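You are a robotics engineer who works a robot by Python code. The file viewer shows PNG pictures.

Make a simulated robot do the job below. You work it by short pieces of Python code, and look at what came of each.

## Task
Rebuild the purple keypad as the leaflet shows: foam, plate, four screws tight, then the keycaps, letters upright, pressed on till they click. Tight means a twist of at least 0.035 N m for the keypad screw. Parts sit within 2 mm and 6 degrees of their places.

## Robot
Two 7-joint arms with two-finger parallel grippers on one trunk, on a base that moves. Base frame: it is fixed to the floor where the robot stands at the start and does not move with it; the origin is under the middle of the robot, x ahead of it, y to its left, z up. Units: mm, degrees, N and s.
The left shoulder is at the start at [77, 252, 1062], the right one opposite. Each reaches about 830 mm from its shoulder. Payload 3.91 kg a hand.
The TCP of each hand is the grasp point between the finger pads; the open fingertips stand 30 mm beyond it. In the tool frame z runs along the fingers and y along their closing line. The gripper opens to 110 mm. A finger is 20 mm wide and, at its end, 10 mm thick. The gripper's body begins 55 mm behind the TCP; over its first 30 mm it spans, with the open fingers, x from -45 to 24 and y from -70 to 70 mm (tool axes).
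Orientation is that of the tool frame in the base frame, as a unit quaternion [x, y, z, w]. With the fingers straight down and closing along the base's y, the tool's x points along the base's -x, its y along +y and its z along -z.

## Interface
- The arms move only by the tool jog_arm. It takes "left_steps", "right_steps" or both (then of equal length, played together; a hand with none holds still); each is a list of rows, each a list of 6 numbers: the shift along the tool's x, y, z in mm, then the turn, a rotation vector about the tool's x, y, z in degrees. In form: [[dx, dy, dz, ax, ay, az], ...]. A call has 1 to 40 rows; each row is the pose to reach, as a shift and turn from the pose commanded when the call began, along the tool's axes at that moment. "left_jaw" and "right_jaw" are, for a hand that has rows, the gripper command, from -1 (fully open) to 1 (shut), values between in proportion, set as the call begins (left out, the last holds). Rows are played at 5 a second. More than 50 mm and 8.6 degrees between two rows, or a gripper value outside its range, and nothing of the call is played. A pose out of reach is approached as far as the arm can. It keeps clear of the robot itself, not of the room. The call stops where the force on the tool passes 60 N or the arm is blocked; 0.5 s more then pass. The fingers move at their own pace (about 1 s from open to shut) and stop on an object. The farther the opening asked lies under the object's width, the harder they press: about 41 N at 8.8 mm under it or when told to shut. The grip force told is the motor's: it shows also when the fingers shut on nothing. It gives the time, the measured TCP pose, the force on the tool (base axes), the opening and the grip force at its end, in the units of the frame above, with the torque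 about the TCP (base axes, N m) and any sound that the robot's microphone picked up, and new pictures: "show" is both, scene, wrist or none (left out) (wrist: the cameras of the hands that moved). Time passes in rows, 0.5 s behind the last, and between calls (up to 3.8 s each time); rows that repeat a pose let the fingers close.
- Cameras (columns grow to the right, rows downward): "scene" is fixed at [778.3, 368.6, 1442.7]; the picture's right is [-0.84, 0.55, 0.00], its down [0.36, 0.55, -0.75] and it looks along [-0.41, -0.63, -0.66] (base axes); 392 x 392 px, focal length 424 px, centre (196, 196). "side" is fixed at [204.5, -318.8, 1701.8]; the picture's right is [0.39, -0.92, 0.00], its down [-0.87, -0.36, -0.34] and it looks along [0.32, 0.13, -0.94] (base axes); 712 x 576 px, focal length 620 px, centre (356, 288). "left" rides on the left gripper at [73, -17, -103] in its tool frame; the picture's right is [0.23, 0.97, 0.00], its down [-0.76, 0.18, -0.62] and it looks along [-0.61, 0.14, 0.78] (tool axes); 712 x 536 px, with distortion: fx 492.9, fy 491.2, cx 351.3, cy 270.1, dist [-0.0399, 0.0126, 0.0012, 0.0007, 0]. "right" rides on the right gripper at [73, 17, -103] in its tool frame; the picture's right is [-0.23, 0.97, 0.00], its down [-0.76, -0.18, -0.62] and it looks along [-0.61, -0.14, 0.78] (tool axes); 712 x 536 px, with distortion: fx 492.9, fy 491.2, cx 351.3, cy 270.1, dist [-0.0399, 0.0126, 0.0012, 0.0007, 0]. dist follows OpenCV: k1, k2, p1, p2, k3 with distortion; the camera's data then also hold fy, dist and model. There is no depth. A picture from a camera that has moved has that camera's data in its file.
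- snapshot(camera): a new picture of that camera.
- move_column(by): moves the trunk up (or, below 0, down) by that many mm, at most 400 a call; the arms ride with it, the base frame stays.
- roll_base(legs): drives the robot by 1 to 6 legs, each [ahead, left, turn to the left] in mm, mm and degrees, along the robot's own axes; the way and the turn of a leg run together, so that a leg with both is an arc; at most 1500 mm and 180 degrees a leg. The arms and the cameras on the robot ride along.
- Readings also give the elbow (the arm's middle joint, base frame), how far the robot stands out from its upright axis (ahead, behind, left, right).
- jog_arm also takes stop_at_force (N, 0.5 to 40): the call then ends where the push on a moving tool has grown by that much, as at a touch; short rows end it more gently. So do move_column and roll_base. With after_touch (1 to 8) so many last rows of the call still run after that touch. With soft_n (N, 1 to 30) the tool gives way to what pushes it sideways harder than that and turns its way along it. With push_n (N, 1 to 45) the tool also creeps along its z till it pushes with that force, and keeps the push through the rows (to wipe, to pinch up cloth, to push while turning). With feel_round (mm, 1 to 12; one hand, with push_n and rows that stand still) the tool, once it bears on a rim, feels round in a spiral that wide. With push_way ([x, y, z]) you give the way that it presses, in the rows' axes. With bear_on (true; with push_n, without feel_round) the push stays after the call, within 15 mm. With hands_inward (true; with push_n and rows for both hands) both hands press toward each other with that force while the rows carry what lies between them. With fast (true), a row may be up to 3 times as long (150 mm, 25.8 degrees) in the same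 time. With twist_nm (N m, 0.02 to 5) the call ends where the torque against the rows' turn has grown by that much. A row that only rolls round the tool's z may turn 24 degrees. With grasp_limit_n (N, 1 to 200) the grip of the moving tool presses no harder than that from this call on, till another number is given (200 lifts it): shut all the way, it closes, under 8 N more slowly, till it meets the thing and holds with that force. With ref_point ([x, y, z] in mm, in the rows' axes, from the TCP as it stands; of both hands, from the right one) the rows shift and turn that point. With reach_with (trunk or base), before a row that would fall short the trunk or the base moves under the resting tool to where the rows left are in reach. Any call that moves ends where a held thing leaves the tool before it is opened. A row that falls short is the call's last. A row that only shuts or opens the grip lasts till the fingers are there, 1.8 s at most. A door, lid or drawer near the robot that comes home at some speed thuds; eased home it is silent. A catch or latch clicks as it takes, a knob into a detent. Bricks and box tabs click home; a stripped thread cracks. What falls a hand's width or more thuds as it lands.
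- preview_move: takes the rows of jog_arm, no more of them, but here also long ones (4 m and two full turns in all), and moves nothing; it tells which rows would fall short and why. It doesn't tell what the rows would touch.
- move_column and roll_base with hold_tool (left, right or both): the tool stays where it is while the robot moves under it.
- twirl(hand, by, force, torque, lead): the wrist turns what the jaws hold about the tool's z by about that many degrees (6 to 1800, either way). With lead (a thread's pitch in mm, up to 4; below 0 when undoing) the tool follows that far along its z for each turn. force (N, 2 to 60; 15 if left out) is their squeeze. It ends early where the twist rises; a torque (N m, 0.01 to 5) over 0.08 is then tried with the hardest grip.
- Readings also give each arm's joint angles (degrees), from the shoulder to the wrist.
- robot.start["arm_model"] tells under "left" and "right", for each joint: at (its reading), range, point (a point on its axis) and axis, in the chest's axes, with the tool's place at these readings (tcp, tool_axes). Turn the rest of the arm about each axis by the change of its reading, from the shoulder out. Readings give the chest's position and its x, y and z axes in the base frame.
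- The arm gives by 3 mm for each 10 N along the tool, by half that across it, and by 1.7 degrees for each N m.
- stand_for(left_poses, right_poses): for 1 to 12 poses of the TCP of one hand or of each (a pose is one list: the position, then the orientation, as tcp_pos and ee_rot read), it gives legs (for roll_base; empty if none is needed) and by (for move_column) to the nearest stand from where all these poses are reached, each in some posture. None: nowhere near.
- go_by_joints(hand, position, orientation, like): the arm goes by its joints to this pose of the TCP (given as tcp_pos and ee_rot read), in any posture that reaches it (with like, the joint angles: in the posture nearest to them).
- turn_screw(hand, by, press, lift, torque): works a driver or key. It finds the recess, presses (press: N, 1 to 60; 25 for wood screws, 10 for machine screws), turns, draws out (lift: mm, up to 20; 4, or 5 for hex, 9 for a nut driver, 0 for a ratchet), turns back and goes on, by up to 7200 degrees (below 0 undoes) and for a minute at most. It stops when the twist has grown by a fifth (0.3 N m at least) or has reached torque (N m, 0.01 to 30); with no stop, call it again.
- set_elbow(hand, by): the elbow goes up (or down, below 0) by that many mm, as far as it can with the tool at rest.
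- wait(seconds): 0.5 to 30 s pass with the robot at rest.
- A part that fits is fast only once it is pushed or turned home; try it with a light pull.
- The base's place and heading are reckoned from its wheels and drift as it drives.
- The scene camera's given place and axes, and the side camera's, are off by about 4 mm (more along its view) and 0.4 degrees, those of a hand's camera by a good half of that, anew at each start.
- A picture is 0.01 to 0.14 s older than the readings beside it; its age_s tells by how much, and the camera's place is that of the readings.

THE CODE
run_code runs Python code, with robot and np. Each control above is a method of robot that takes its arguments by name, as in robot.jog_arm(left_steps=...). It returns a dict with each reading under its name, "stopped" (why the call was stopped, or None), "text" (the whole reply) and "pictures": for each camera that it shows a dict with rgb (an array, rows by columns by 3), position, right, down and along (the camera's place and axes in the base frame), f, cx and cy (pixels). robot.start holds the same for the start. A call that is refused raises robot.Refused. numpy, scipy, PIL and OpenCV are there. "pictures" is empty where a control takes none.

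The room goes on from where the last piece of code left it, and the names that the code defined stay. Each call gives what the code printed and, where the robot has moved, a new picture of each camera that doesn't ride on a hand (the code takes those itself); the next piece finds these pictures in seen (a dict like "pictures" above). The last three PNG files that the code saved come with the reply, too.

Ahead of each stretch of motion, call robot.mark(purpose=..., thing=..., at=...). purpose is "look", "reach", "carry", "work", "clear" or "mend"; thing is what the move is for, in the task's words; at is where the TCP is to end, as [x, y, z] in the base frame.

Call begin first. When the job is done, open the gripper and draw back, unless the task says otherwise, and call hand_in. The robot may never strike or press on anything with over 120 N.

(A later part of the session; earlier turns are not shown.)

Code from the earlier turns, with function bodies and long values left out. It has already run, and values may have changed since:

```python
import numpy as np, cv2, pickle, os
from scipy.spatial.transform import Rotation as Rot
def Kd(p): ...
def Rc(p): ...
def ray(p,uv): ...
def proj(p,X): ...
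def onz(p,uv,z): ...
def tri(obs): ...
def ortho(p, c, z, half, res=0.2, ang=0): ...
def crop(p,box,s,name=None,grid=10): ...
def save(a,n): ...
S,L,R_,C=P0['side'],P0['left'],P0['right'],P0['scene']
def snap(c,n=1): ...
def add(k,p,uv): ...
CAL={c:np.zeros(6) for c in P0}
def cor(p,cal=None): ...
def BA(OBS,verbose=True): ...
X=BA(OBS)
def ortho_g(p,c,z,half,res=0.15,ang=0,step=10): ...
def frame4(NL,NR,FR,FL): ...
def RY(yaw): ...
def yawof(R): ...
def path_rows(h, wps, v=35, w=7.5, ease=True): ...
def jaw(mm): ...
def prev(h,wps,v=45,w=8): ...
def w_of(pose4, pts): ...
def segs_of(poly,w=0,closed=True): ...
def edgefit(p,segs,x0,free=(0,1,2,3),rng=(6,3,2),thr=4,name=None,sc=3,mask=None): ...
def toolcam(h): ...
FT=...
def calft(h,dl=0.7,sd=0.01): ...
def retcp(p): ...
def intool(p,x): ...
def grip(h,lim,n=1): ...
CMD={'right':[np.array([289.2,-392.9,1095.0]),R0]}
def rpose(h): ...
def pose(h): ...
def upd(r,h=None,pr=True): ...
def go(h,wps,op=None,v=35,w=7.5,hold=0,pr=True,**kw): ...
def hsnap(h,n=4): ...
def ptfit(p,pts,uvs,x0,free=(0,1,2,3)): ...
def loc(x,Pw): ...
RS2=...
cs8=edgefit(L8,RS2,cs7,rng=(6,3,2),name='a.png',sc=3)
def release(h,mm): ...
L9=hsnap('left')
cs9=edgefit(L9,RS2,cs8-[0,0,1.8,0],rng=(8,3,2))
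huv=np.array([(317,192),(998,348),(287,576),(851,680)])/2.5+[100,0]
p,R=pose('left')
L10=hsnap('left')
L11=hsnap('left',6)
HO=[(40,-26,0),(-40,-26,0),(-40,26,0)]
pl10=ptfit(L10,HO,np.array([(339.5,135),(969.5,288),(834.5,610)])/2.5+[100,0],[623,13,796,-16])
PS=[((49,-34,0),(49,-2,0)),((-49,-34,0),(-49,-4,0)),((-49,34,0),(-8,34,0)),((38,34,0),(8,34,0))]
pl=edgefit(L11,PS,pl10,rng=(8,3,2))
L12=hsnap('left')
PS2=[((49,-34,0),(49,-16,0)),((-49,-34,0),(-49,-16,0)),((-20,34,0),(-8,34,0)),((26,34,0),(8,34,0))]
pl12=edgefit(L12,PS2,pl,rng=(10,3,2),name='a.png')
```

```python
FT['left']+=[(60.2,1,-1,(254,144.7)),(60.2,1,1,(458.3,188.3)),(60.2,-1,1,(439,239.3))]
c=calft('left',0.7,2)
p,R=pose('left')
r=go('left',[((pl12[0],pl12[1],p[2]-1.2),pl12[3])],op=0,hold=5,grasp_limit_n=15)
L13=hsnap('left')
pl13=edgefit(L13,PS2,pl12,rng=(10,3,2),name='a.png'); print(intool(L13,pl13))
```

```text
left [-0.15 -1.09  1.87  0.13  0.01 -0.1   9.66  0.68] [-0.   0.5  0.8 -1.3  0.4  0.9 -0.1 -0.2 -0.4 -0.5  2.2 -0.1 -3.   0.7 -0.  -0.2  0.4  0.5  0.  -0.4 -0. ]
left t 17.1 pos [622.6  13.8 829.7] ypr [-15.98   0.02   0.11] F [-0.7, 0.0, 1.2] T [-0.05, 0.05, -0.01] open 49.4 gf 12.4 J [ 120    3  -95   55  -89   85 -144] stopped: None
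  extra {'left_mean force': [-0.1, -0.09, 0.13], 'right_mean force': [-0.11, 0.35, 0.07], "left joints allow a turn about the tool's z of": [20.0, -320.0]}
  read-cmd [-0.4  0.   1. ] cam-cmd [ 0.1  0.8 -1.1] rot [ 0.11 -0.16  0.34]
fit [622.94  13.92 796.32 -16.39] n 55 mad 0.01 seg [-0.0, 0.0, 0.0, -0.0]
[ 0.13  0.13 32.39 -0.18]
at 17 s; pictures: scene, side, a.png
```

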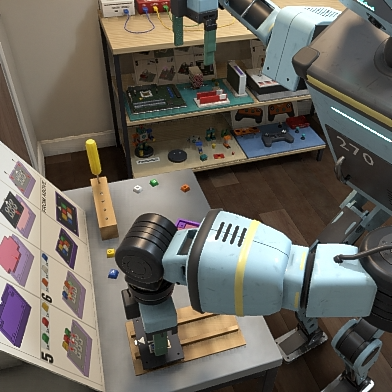

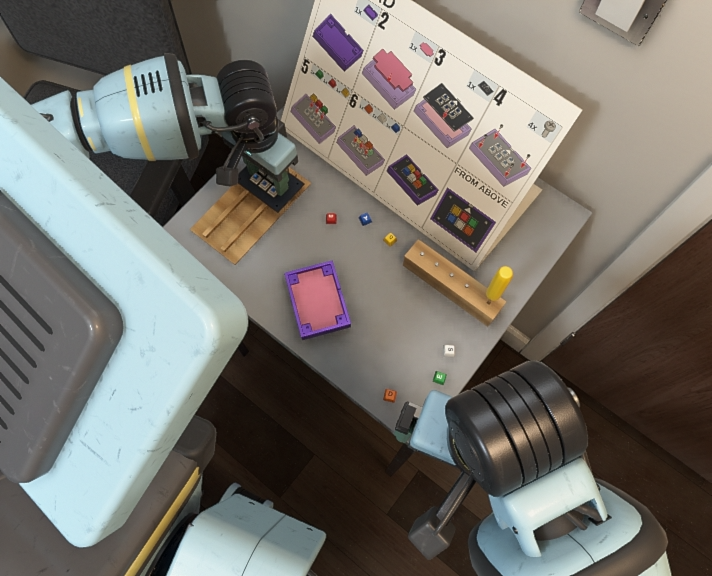

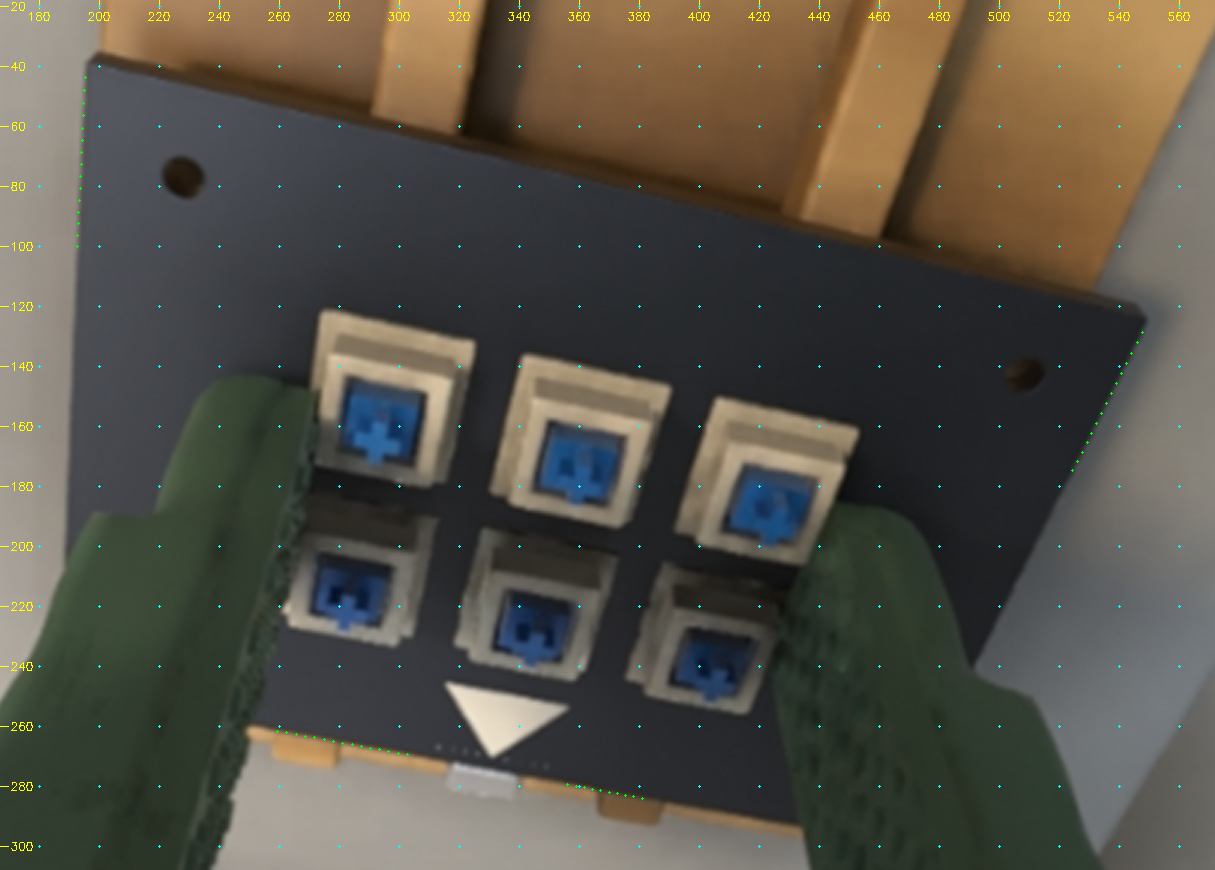

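```python
robot.mark(purpose='carry',thing='plate',at=[465.2,-142.6,829])
p,R=pose('left')
r=go('left',[(p+[0,0,24],R),((610,0,868),-19),((480,-128,868),-48),((465.2,-142.6,856),-51.6),((465.2,-142.6,842),-51.6)],v=30,hold=2)
L14=hsnap('left'); crop(L14,(140,0,620,340),3,'a.png',20)
```

```text
left t 19.7 pos [ 466.2 -142.8  840.7] ypr [-51.34  -0.1   -0.21] F [0.3, -0.3, -0.8] T [0.01, 0.01, -0.01] open 49.4 gf 12.2 J [ 121  -11  -94   72  -90   86 -149] stopped: None
  extra {'left_mean force': [-0.08, -0.11, -0.28], 'right_mean force': [0.05, 0.31, 0.37], "left joints allow a turn about the tool's z of": [20.0, -320.0]}
  read-cmd [ 1.  -0.2 -1.3] cam-cmd [ 1.7 -1.3 -1.1] rot [-0.19  0.09  0.17]
at 20 s; pictures: scene, side, a.png
```

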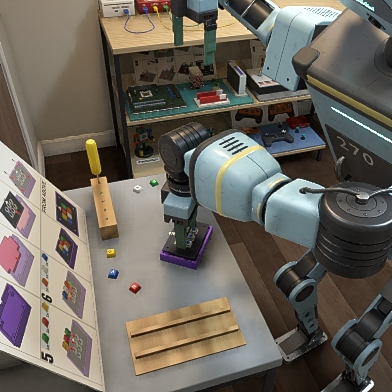

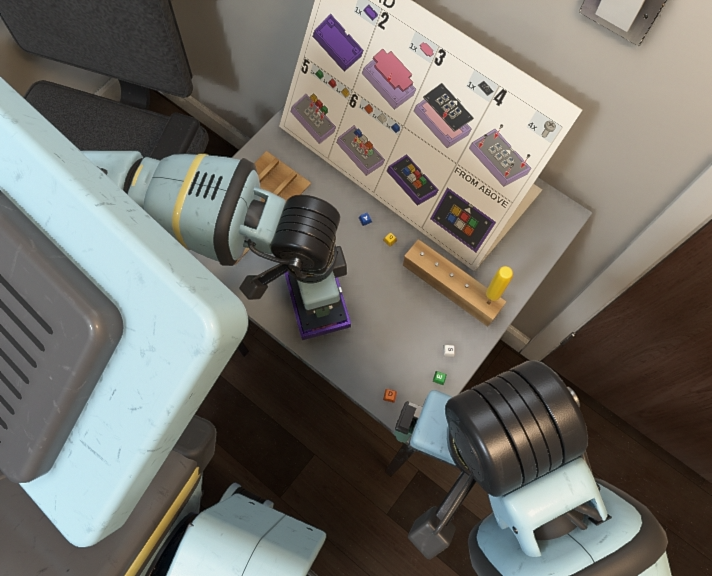

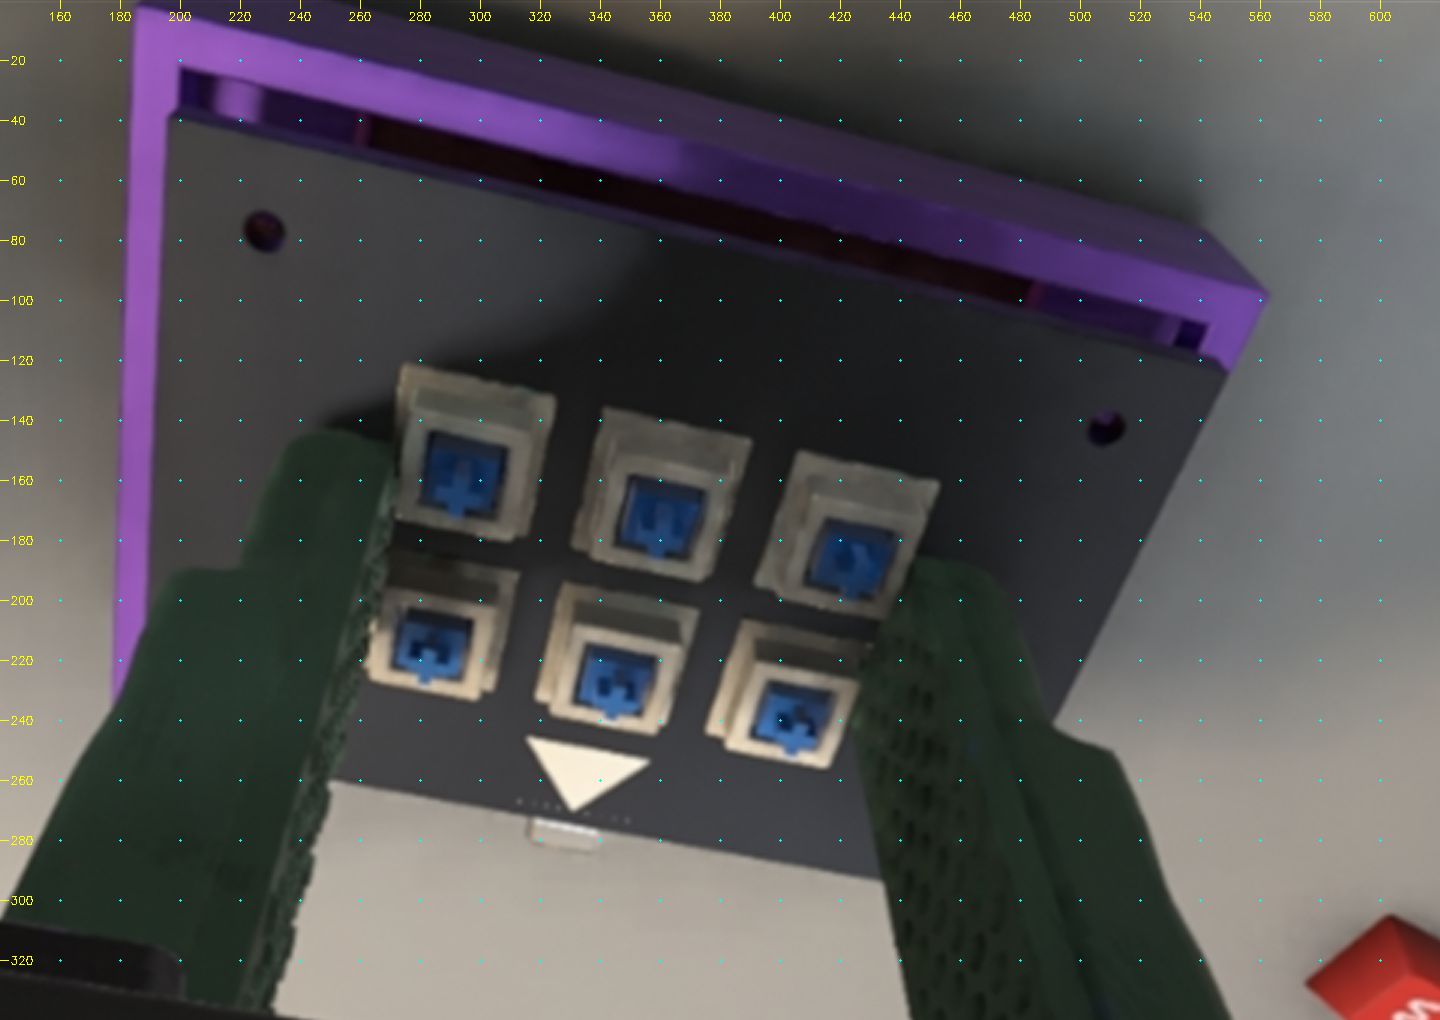

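```python
RS3=[((54,-39,0),(54,20,0)),((54,-39,0),(10,-39,0)),((-54,-39,0),(-54,-32,0)),((-54,-39,0),(-36,-39,0)),((42,-34.87,0),(10,-34.87,0)),((-49,-34.85,0),(-25,-34.85,0))]
cs=edgefit(L14,RS3,ptfit(L14,[(54,-39,0),(-54,-39,0),(49.85,-34.87,0),(-49.65,-34.85,0)],np.array([(136,5),(1270,294),(179,66),(1209,323)])/3+[140,0],cs9),rng=(4,2)); print(intool(L14,cs))
off=np.array([0.13,0.13,0]); yw=cs[3]+0.18
t=w_of(cs,[0.1,-0.15,0])-RY(yw).apply(off); t[2]=cs[2]+37.3
r=go('left',[(t,yw)],v=5,hold=2)
L15=hsnap('left'); cs=edgefit(L15,RS3,cs,rng=(6,3,2),name='a.png'); print(intool(L15,cs))
```

```text
ptfit [ 464.53 -142.24  800.36  -51.92] [-0.4 -0.1 -0.1 -0.1  0.4  0.   0.1  0.1]
fit [ 464.59 -142.19  800.35  -51.97] n 150 mad 0.13 seg [-0.0, -0.0, -0.0, 0.1, 0.1, -0.1]
[ 0.7  -0.22 41.65 -0.37]
left t 20.4 pos [ 465.3 -141.3  837.3] ypr [-51.34   0.05  -0.15] F [-0.3, 0.2, -0.8] T [0.0, 0.0, -0.03] open 49.4 gf 12.6 J [ 121  -11  -94   72  -90   85 -148] stopped: None
  extra {'left_mean force': [0.13, 0.25, -0.48], 'right_mean force': [-0.06, -0.16, 0.25], "left joints allow a turn about the tool's z of": [20.0, -320.0]}
  read-cmd [ 0.9  1.  -0.3] cam-cmd [0.1 1.9 0.1] rot [-0.23  0.13  0.38]
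fit [ 464.95 -142.35  800.1   -52.14] n 151 mad 0.12 seg [0.0, -0.0, 0.0, 0.1, 0.0, -0.1]
[-0.37  0.41 37.55 -0.35]
at 20 s; pictures: scene, side, a.png
```

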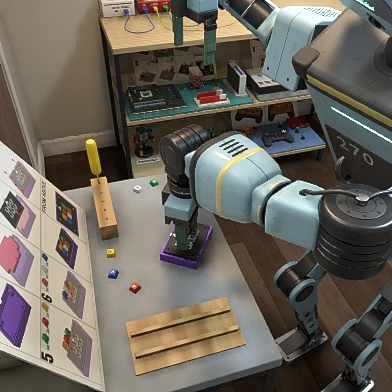

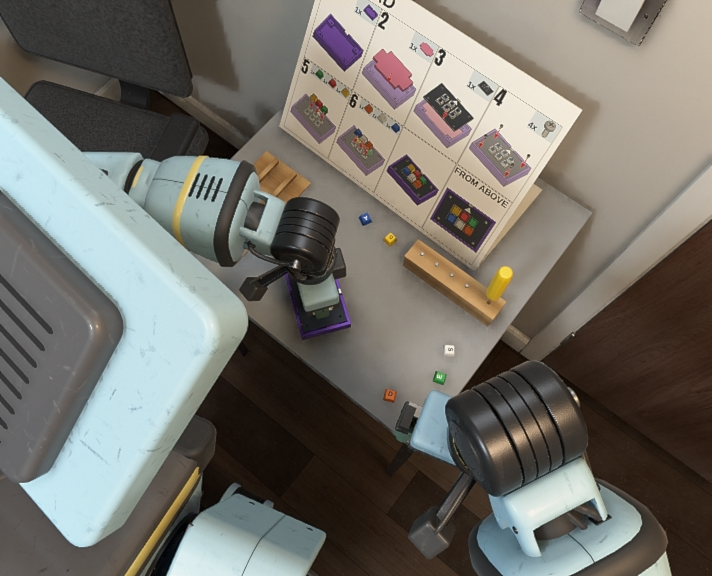

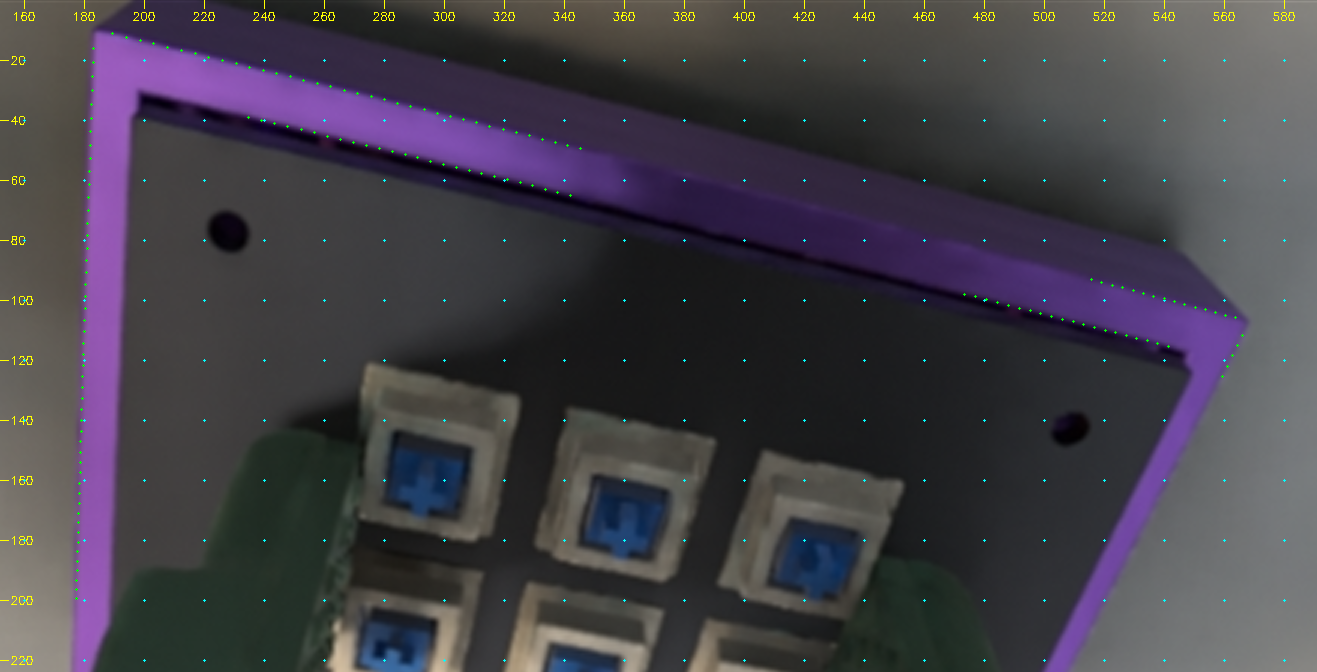

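```python
yw=cs[3]+0.25
t=w_of(cs,[0.1,-0.15,0])-RY(yw).apply(off); t[2]=cs[2]+36.2; t2=t.copy(); t2[2]=cs[2]+27
r=go('left',[(t,yw),(t2,yw)],v=1.3,stop_at_force=3)
L16=hsnap('left'); cs16=edgefit(L16,RS3[:4]+[((-54,-32,0),(-54,-5,0)),((25,39,0),(8,39,0)),((-25,39,0),(-8,39,0))],cs,rng=(8,3,2)); print(intool(L16,cs16))
crop(L16,(140,0,620,340),3,'a.png',20)
```

```text
left t 22.8 pos [ 463.8 -141.7  831.2] ypr [-51.85   0.    -0.26] F [0.2, -1.3, -0.5] T [-0.03, -0.01, -0.02] open 49.4 gf 12.6 J [ 121  -11  -96   72  -89   84 -149] stopped: stopped in row 10 (left hand): the force on the tool changed by as much as was asked; the commanded pose now lies on the row's line, as far along as the tool got
  extra {"left joints allow a turn about the tool's z of": [20.0, -320.0], 'stopped in row 10 (left hand)': "the force on the tool changed by as much as was asked; the commanded pose now lies on the row's line, as far along as the tool got"}
  read-cmd [0. 0. 0.] cam-cmd [ 1.4  0.7 -1.6] rot [-0.24  0.19  0.07]
fit [ 464.51 -141.61  800.39  -51.77] n 155 mad 0.12 seg [-0.0, 0.0, 0.3, 0.0, 0.1, 0.2, -0.1]
[-0.37  0.61 30.81  0.12]
at 23 s; pictures: scene, side, a.png
```

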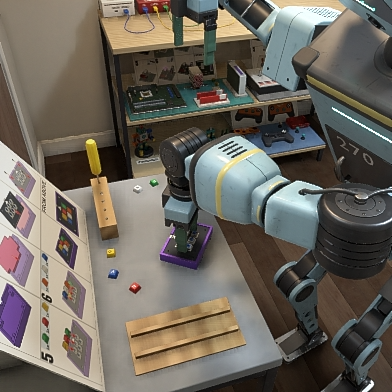

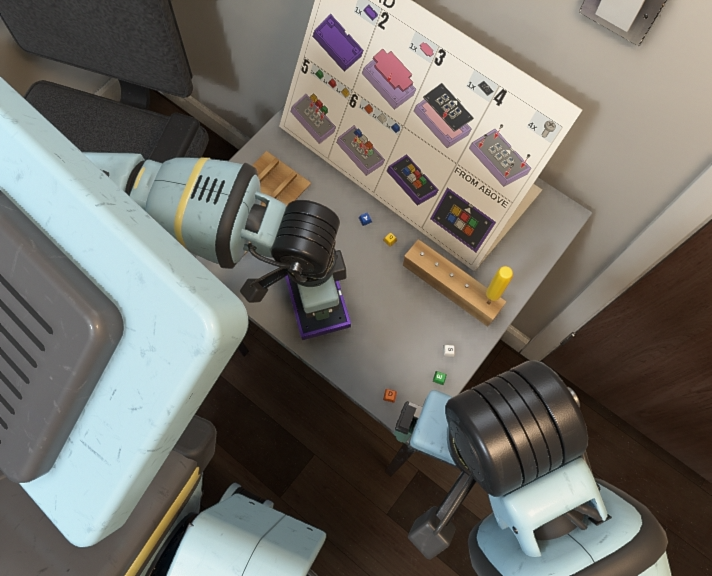

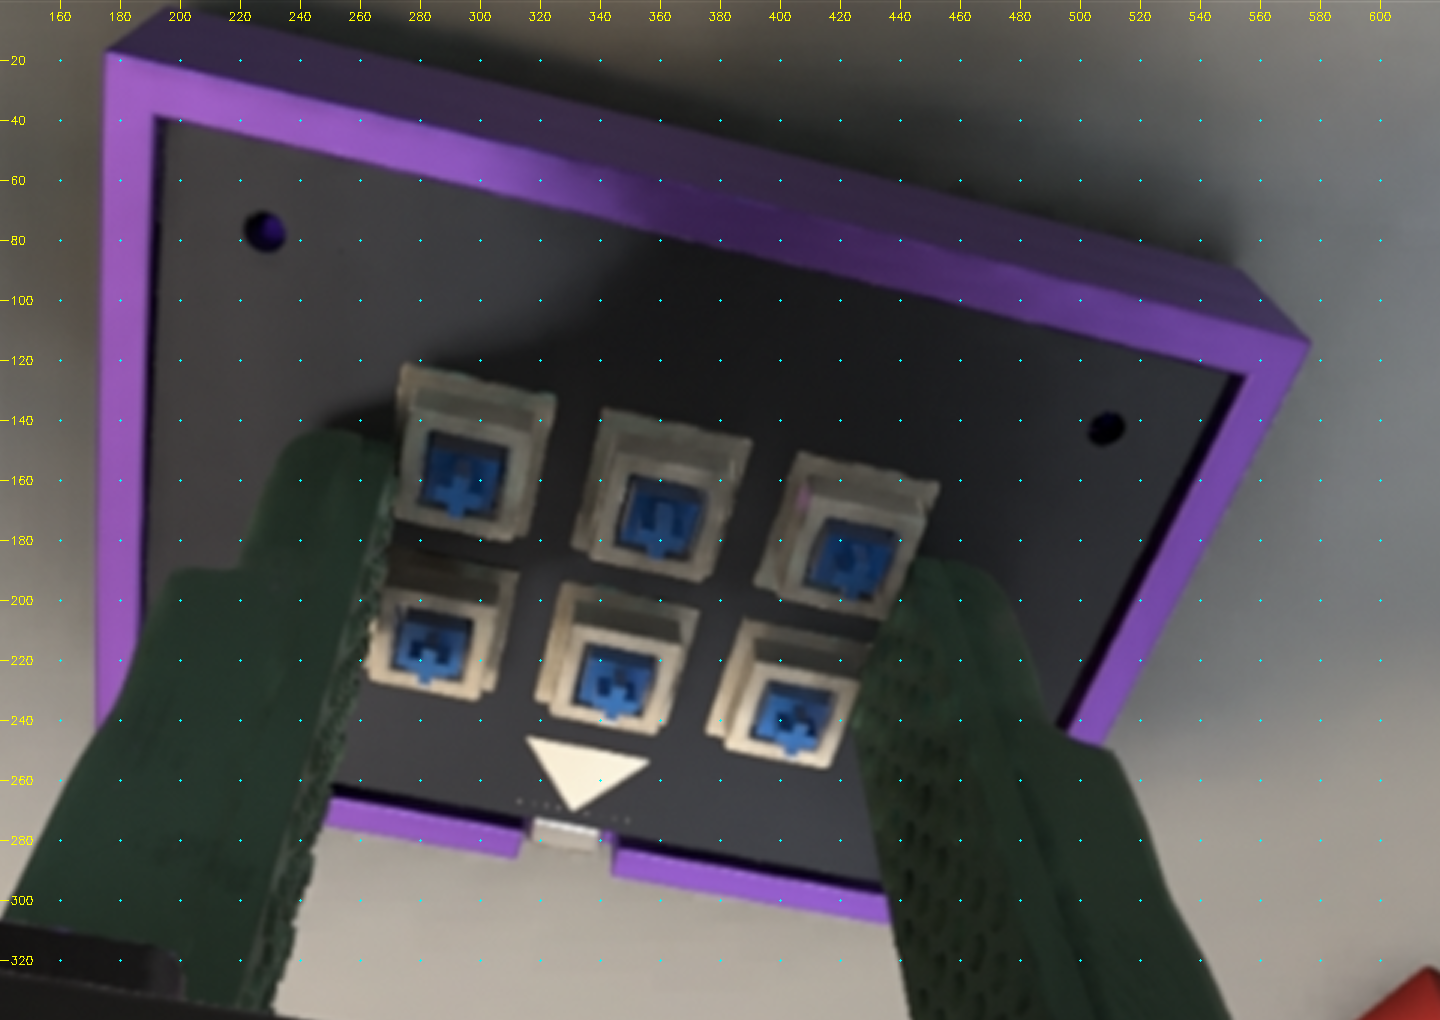

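```python
p,R=pose('left'); t=p+w_of(cs16,[-0.38,0.35,-1.0])-cs16[:3]
r=go('left',[(t,yawof(R)[0]+0.15)],hold=2)
L17=hsnap('left'); RS4=RS3[:4]+[((-54,-32,0),(-54,-5,0)),((25,39,0),(8,39,0)),((-25,39,0),(-8,39,0))]
cs17=edgefit(L17,RS4,cs16,rng=(6,3,2)); print(intool(L17,cs17))
crop((255*(L17['rgb']/255.)**0.6).astype(np.uint8),(140,0,620,340),3,'a.png',20)
```

```text
left t 23.5 pos [ 464.  -141.3  831.2] ypr [-51.85  -0.05  -0.36] F [-0.6, -0.6, 3.3] T [-0.05, -0.02, -0.01] open 49.4 gf 12.6 J [ 121  -11  -96   72  -89   84 -149] stopped: None
  extra {'left_mean force': [-0.18, -1.07, 2.49], 'right_mean force': [-0.15, 0.23, 0.11], "left joints allow a turn about the tool's z of": [20.0, -320.0]}
  read-cmd [-0.3  0.4  1. ] cam-cmd [ 1.1  1.2 -0.6] rot [-0.27  0.18 -0.08]
fit [ 464.79 -142.05  799.39  -51.62] n 155 mad 0.13 seg [-0.1, -0.0, 0.1, 0.1, 0.1, 0.1, -0.1]
[-0.54  0.18 30.81  0.12]
at 24 s; pictures: scene, side, a.png
```

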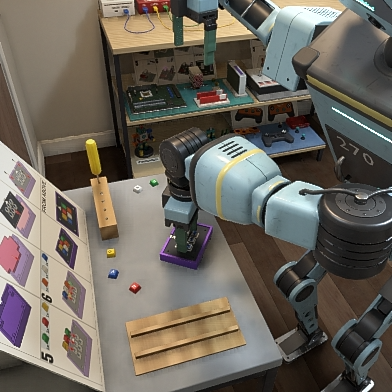

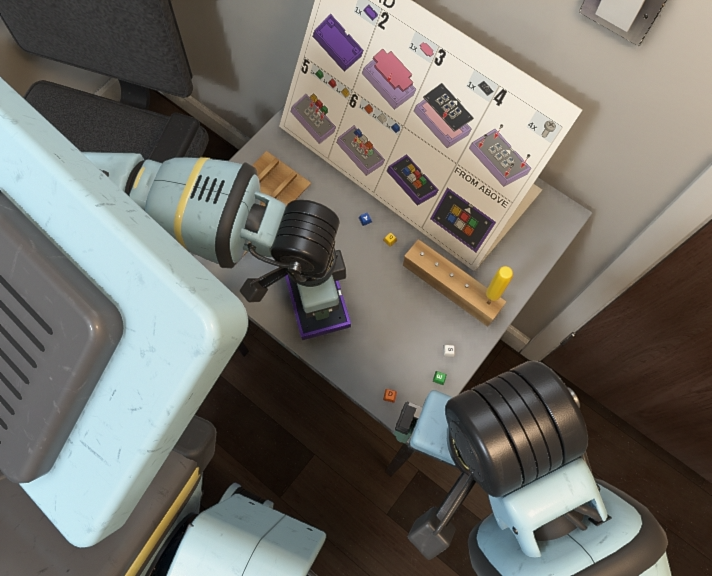

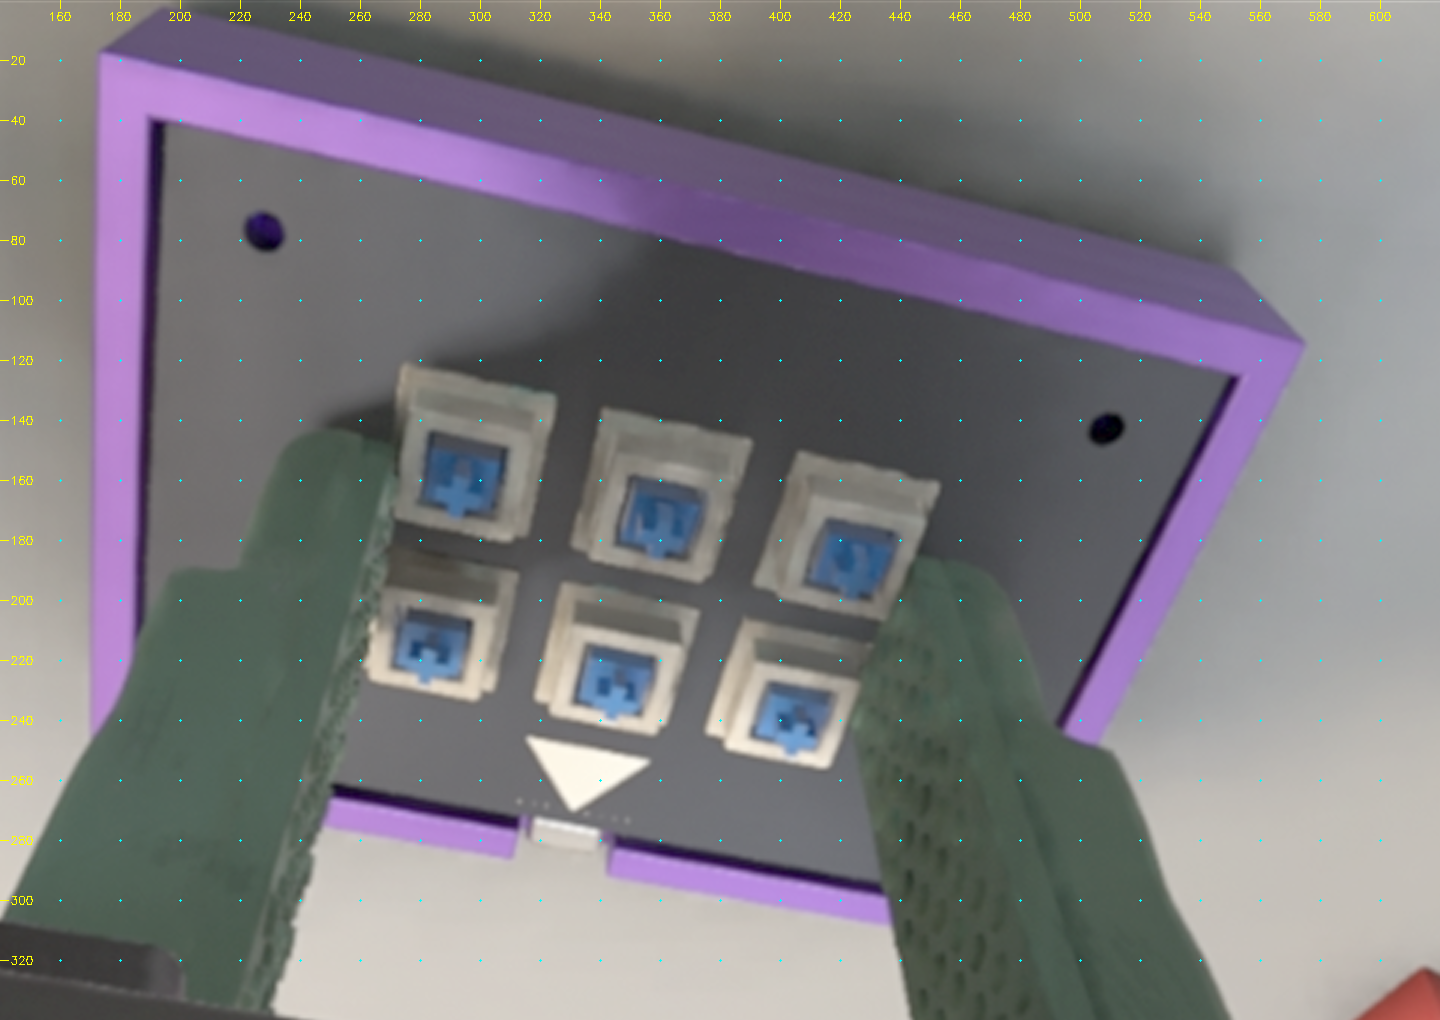

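```python
robot.mark(purpose='clear',thing='plate',at=[500,60,930])
def release(h,mm): return upd(robot.jog_arm(**{h+'_steps':[[0]*6],h+'_jaw':jaw(mm)}),h)
r=release('left',58)
prev('right',[((560,-275,990),70),((585,-268,960),74),((585,-268,852),74),((585,-268,880),74),((512,-138,880),38.4),((512,-138,830),38.4),((416,-147,830),38.4),((561,-349,852),74)])
# leaflet plane
for k,o in dict(c1=[(S,(476,252)),(C,(78.4,236))],).items(): pass
print(onz(cor(S),[(474,270),(279,126)],779))
C2=snap('scene',6); crop(C2,(0,120,130,392),4,'a.png',20); crop(S,(400,90,600,330),5,'b.png',20)
```

```text
left t 24.5 pos [ 464.7 -142.1  829.1] ypr [-51.54   0.15   0.05] F [0.5, 0.9, -0.1] T [0.04, 0.01, 0.02] open 57.6 gf 0.0 J [ 121  -11  -96   72  -89   84 -148] stopped: None
  extra {'left_mean force': [0.01, -0.1, 0.7], 'right_mean force': [0.26, 0.14, 0.28], "left joints allow a turn about the tool's z of": [20.0, -320.0]}
right hand would fall short: row 16, 17, 18, 19, 20, 21, 22, 23 (row 16: the arm would meet the other arm; short by 13.0 mm and 3.0 degrees; another posture of the arm reaches the last pose; with reach_with the robot looks for a place from which the rows are in reach)
[[ 609.49254783 -352.93466296  779.        ]
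 [ 736.58586764   50.4688796   779.        ]]
at 25 s; pictures: scene, side, a.png, b.png
```

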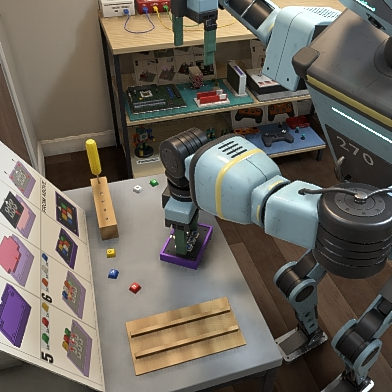

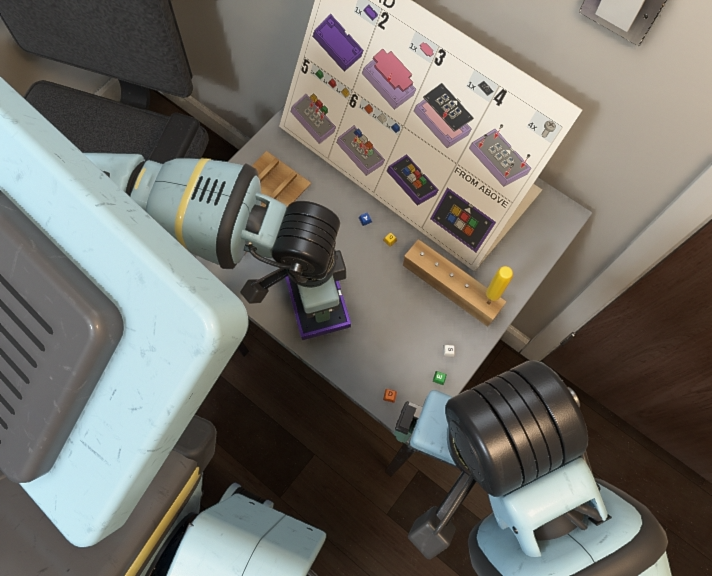

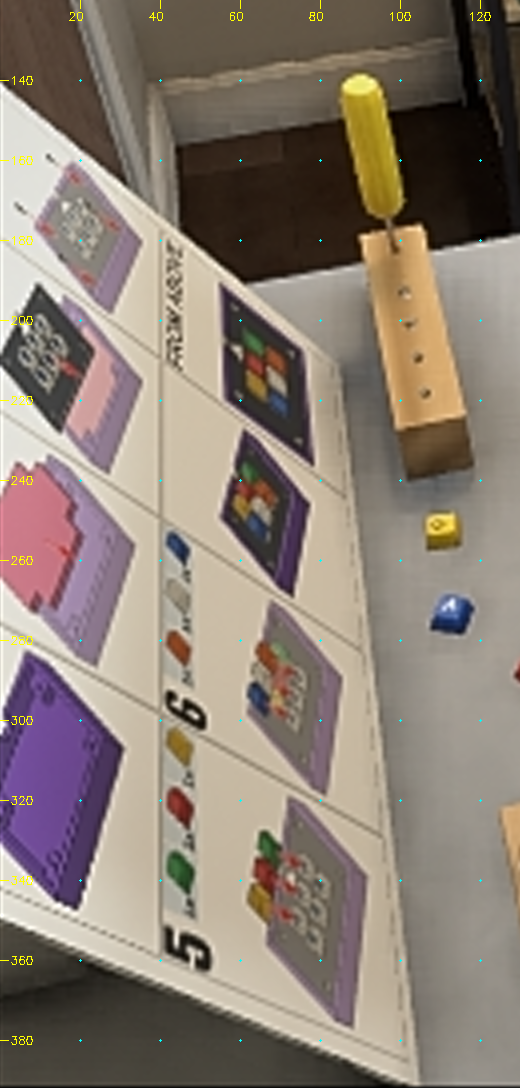

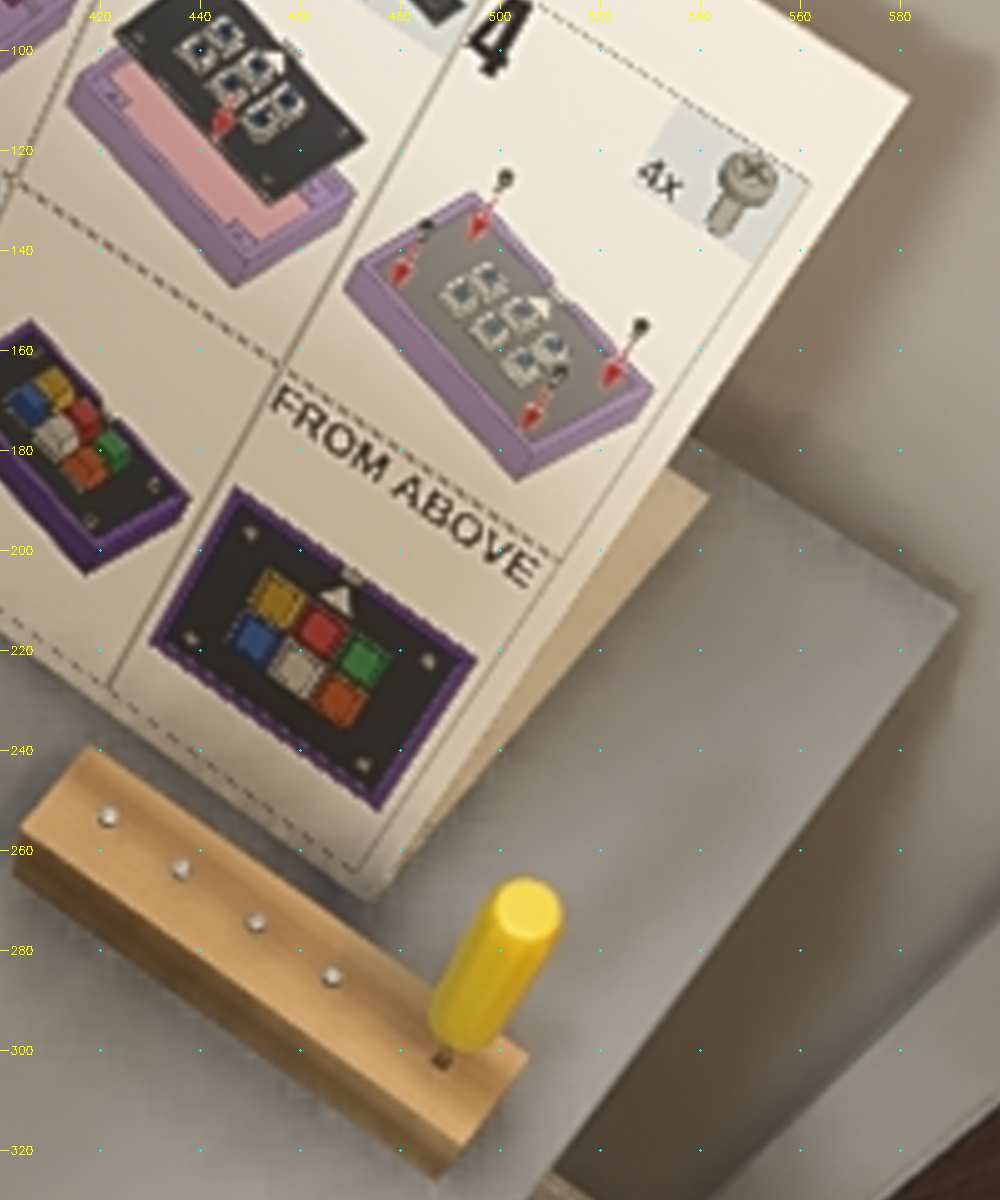

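```python
nb=np.array([np.cos(np.radians(-16.2)),np.sin(np.radians(-16.2)),0])
ok=True
for a,b in (((512.5,202),(40,178)),((456,163),(40.3,209))):
    Y,e=tri([(cor(S),a),(cor(C),b)]); d=(Y-X['s1'])@nb; print(Y.round(1),e,'behind screws by',d.round(1)); ok&=d>95
def go2(wl,wr,opl=None,opr=None,v=35,w=7.5,hold=0,delay=(0,0),**kw):
    a=[[0.]*6]*delay[0]+path_rows('left',wl,v,w); b=[[0.]*6]*delay[1]+path_rows('right',wr,v,w); n=max(len(a),len(b))+hold
    a+=[a[-1]]*(n-len(a)); b+=[b[-1]]*(n-len(b))
    if opl is not None: kw['left_jaw']=jaw(opl)
    if opr is not None: kw['right_jaw']=jaw(opr)
    r=upd(robot.jog_arm(left_steps=a,right_steps=b,**kw))
    for h,ww in (('left',wl),('right',wr)):
        p,R=ww[-1]; CMD[h]=[np.array(p,float),R if isinstance(R,Rot) else RY(R)]
        if r.get('stopped'): CMD[h]=list(rpose(h))
    return r
if ok:
    CMD['left'][0]=np.array([464.9,-141.6,829.3])
    p,R=pose('left')
    robot.mark(purpose='reach',thing='screw',at=[585.5,-267.7,853])
    r=go2([(p+[0,0,30],R),((475,-110,890),-47),((520,70,920),-20)],[((540,-272,995),62),((585.5,-267.7,950),73.8),((585.5,-267.7,872),73.8)],opr=18,hold=1,grasp_limit_n=200)
    R1=hsnap('right'); crop(R1,(100,0,660,420),2.5,'a.png',20)
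```

```text
[ 675.4 -365.5  904. ] [array([-0.2,  0.2]), array([-0.2, -0.1])] behind screws by 113.8
[ 703.7 -269.1  907.6] [array([ 0.1, -0.1]), array([0.2, 0. ])] behind screws by 114.1
left t 27.7 pos [518.6  70.6 919.9] ypr [-20.04  -0.02  -0.11] F [0.7, -0.4, 1.1] T [-0.01, -0.02, -0.01] open 57.6 gf 0.1 J [ 130   23  -92   94  -83   91 -129] stopped: None
right t 27.7 pos [ 585.7 -267.3  873.4] ypr [73.83  0.    0.  ] F [-0.4, 1.1, -0.7] T [0.01, -0.03, 0.01] open 17.7 gf 0.1 J [-36 142  57  86 109 -72 -33] stopped: None
  extra {"left joints allow a turn about the tool's z of": [40.0, -320.0], "right joints allow a turn about the tool's z of": [210.0, -140.0]}
  read-cmd [0.2 0.4 1.4] cam-cmd [-1.8  0.4 -0.2] rot [ 0.07  0.05 -0.03]
at 28 s; pictures: scene, side, a.png
```

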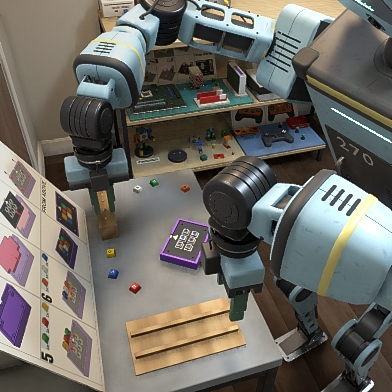

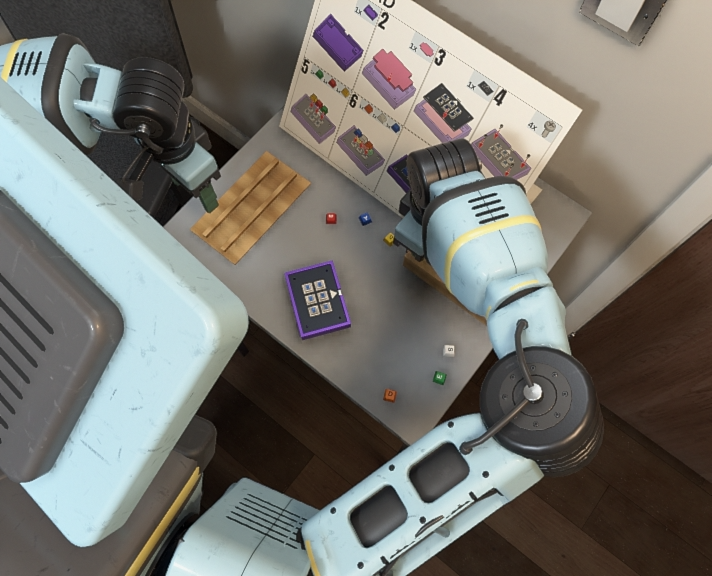

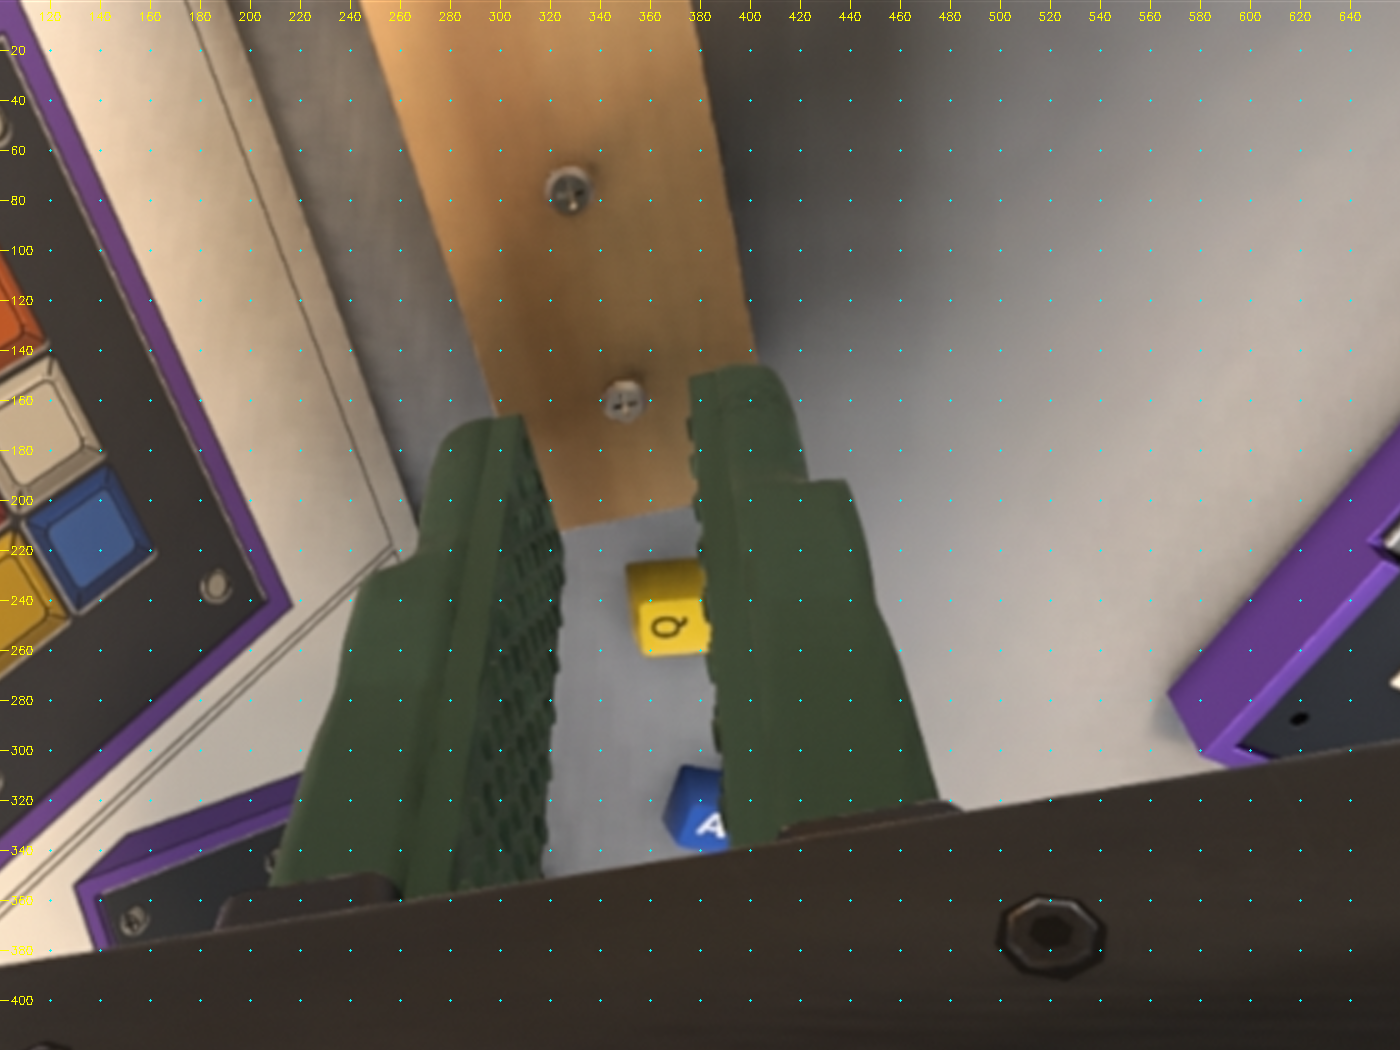

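```python
FT['right']+=[(17.7,1,-1,(308.8,165.6)),(17.7,-1,-1,(325.6,218)),(17.7,1,1,(375.6,150.8))]
c=calft('right',0.7,2); print(CAL['right'])
for z in (821,823,825,827):
    Y=onz(cor(R1),[(349.2,161.5),(327.6,77.5)],z); B=onz(cor(R1),[(245,0),(300,166),(376.5,0),(402.5,144),(324,212)],z-2.4)
    print(z,Y.round(1).tolist(),np.linalg.norm(Y[0]-Y[1]).round(2),((B-Y[0])@nb).round(1))
print(tri([(cor(R1),(349.2,161.5)),(cor(R_),(537.7,296.5))]),tri([(cor(R1),(327.6,77.5)),(cor(R_),(511,295.5))]))
save(np.hstack([crop(R1,(305,55,355,105),14),crop(R1,(325,135,375,185),14)]),'a.png')
C3=snap('scene',6); crop(C3,(40,90,160,260),7,'b.png',20)
```

```text
right [ 0.51  0.64  4.73 -0.    0.    0.04  9.56  0.96] [ 0.2  1.2 -0.2 -1.4  0.3  1.3 -0.3 -2.  -0.3 -1.8  0.5  3.4 -0.2 -0.7  0.1  0.1  0.9 -0.   0.   0.2  0.1]
[0.45472302 0.63151565 5.43006491 0.05317986 0.01630505 0.04957442]
821 [[586.7, -265.9, 821.0], [578.8, -293.0, 821.0]] 28.22 [ 17.2  16.9 -18.4 -18.3  13.7]
823 [[586.2, -266.8, 823.0], [578.4, -293.5, 823.0]] 27.84 [ 17.   16.7 -18.1 -18.   13.6]
825 [[585.7, -267.6, 825.0], [578.0, -294.0, 825.0]] 27.46 [ 16.7  16.5 -17.9 -17.8  13.4]
827 [[585.2, -268.5, 827.0], [577.6, -294.5, 827.0]] 27.09 [ 16.5  16.2 -17.6 -17.5  13.2]
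(array([ 586.48842356, -266.65198639,  820.99695749]), [array([-0.6, -1.9]), array([0.7, 0.2])]) (array([ 578.78551847, -293.39849471,  820.74296603]), [array([-0.6, -1.3]), array([0.4, 0. ])])
at 28 s; pictures: a.png, b.png
```

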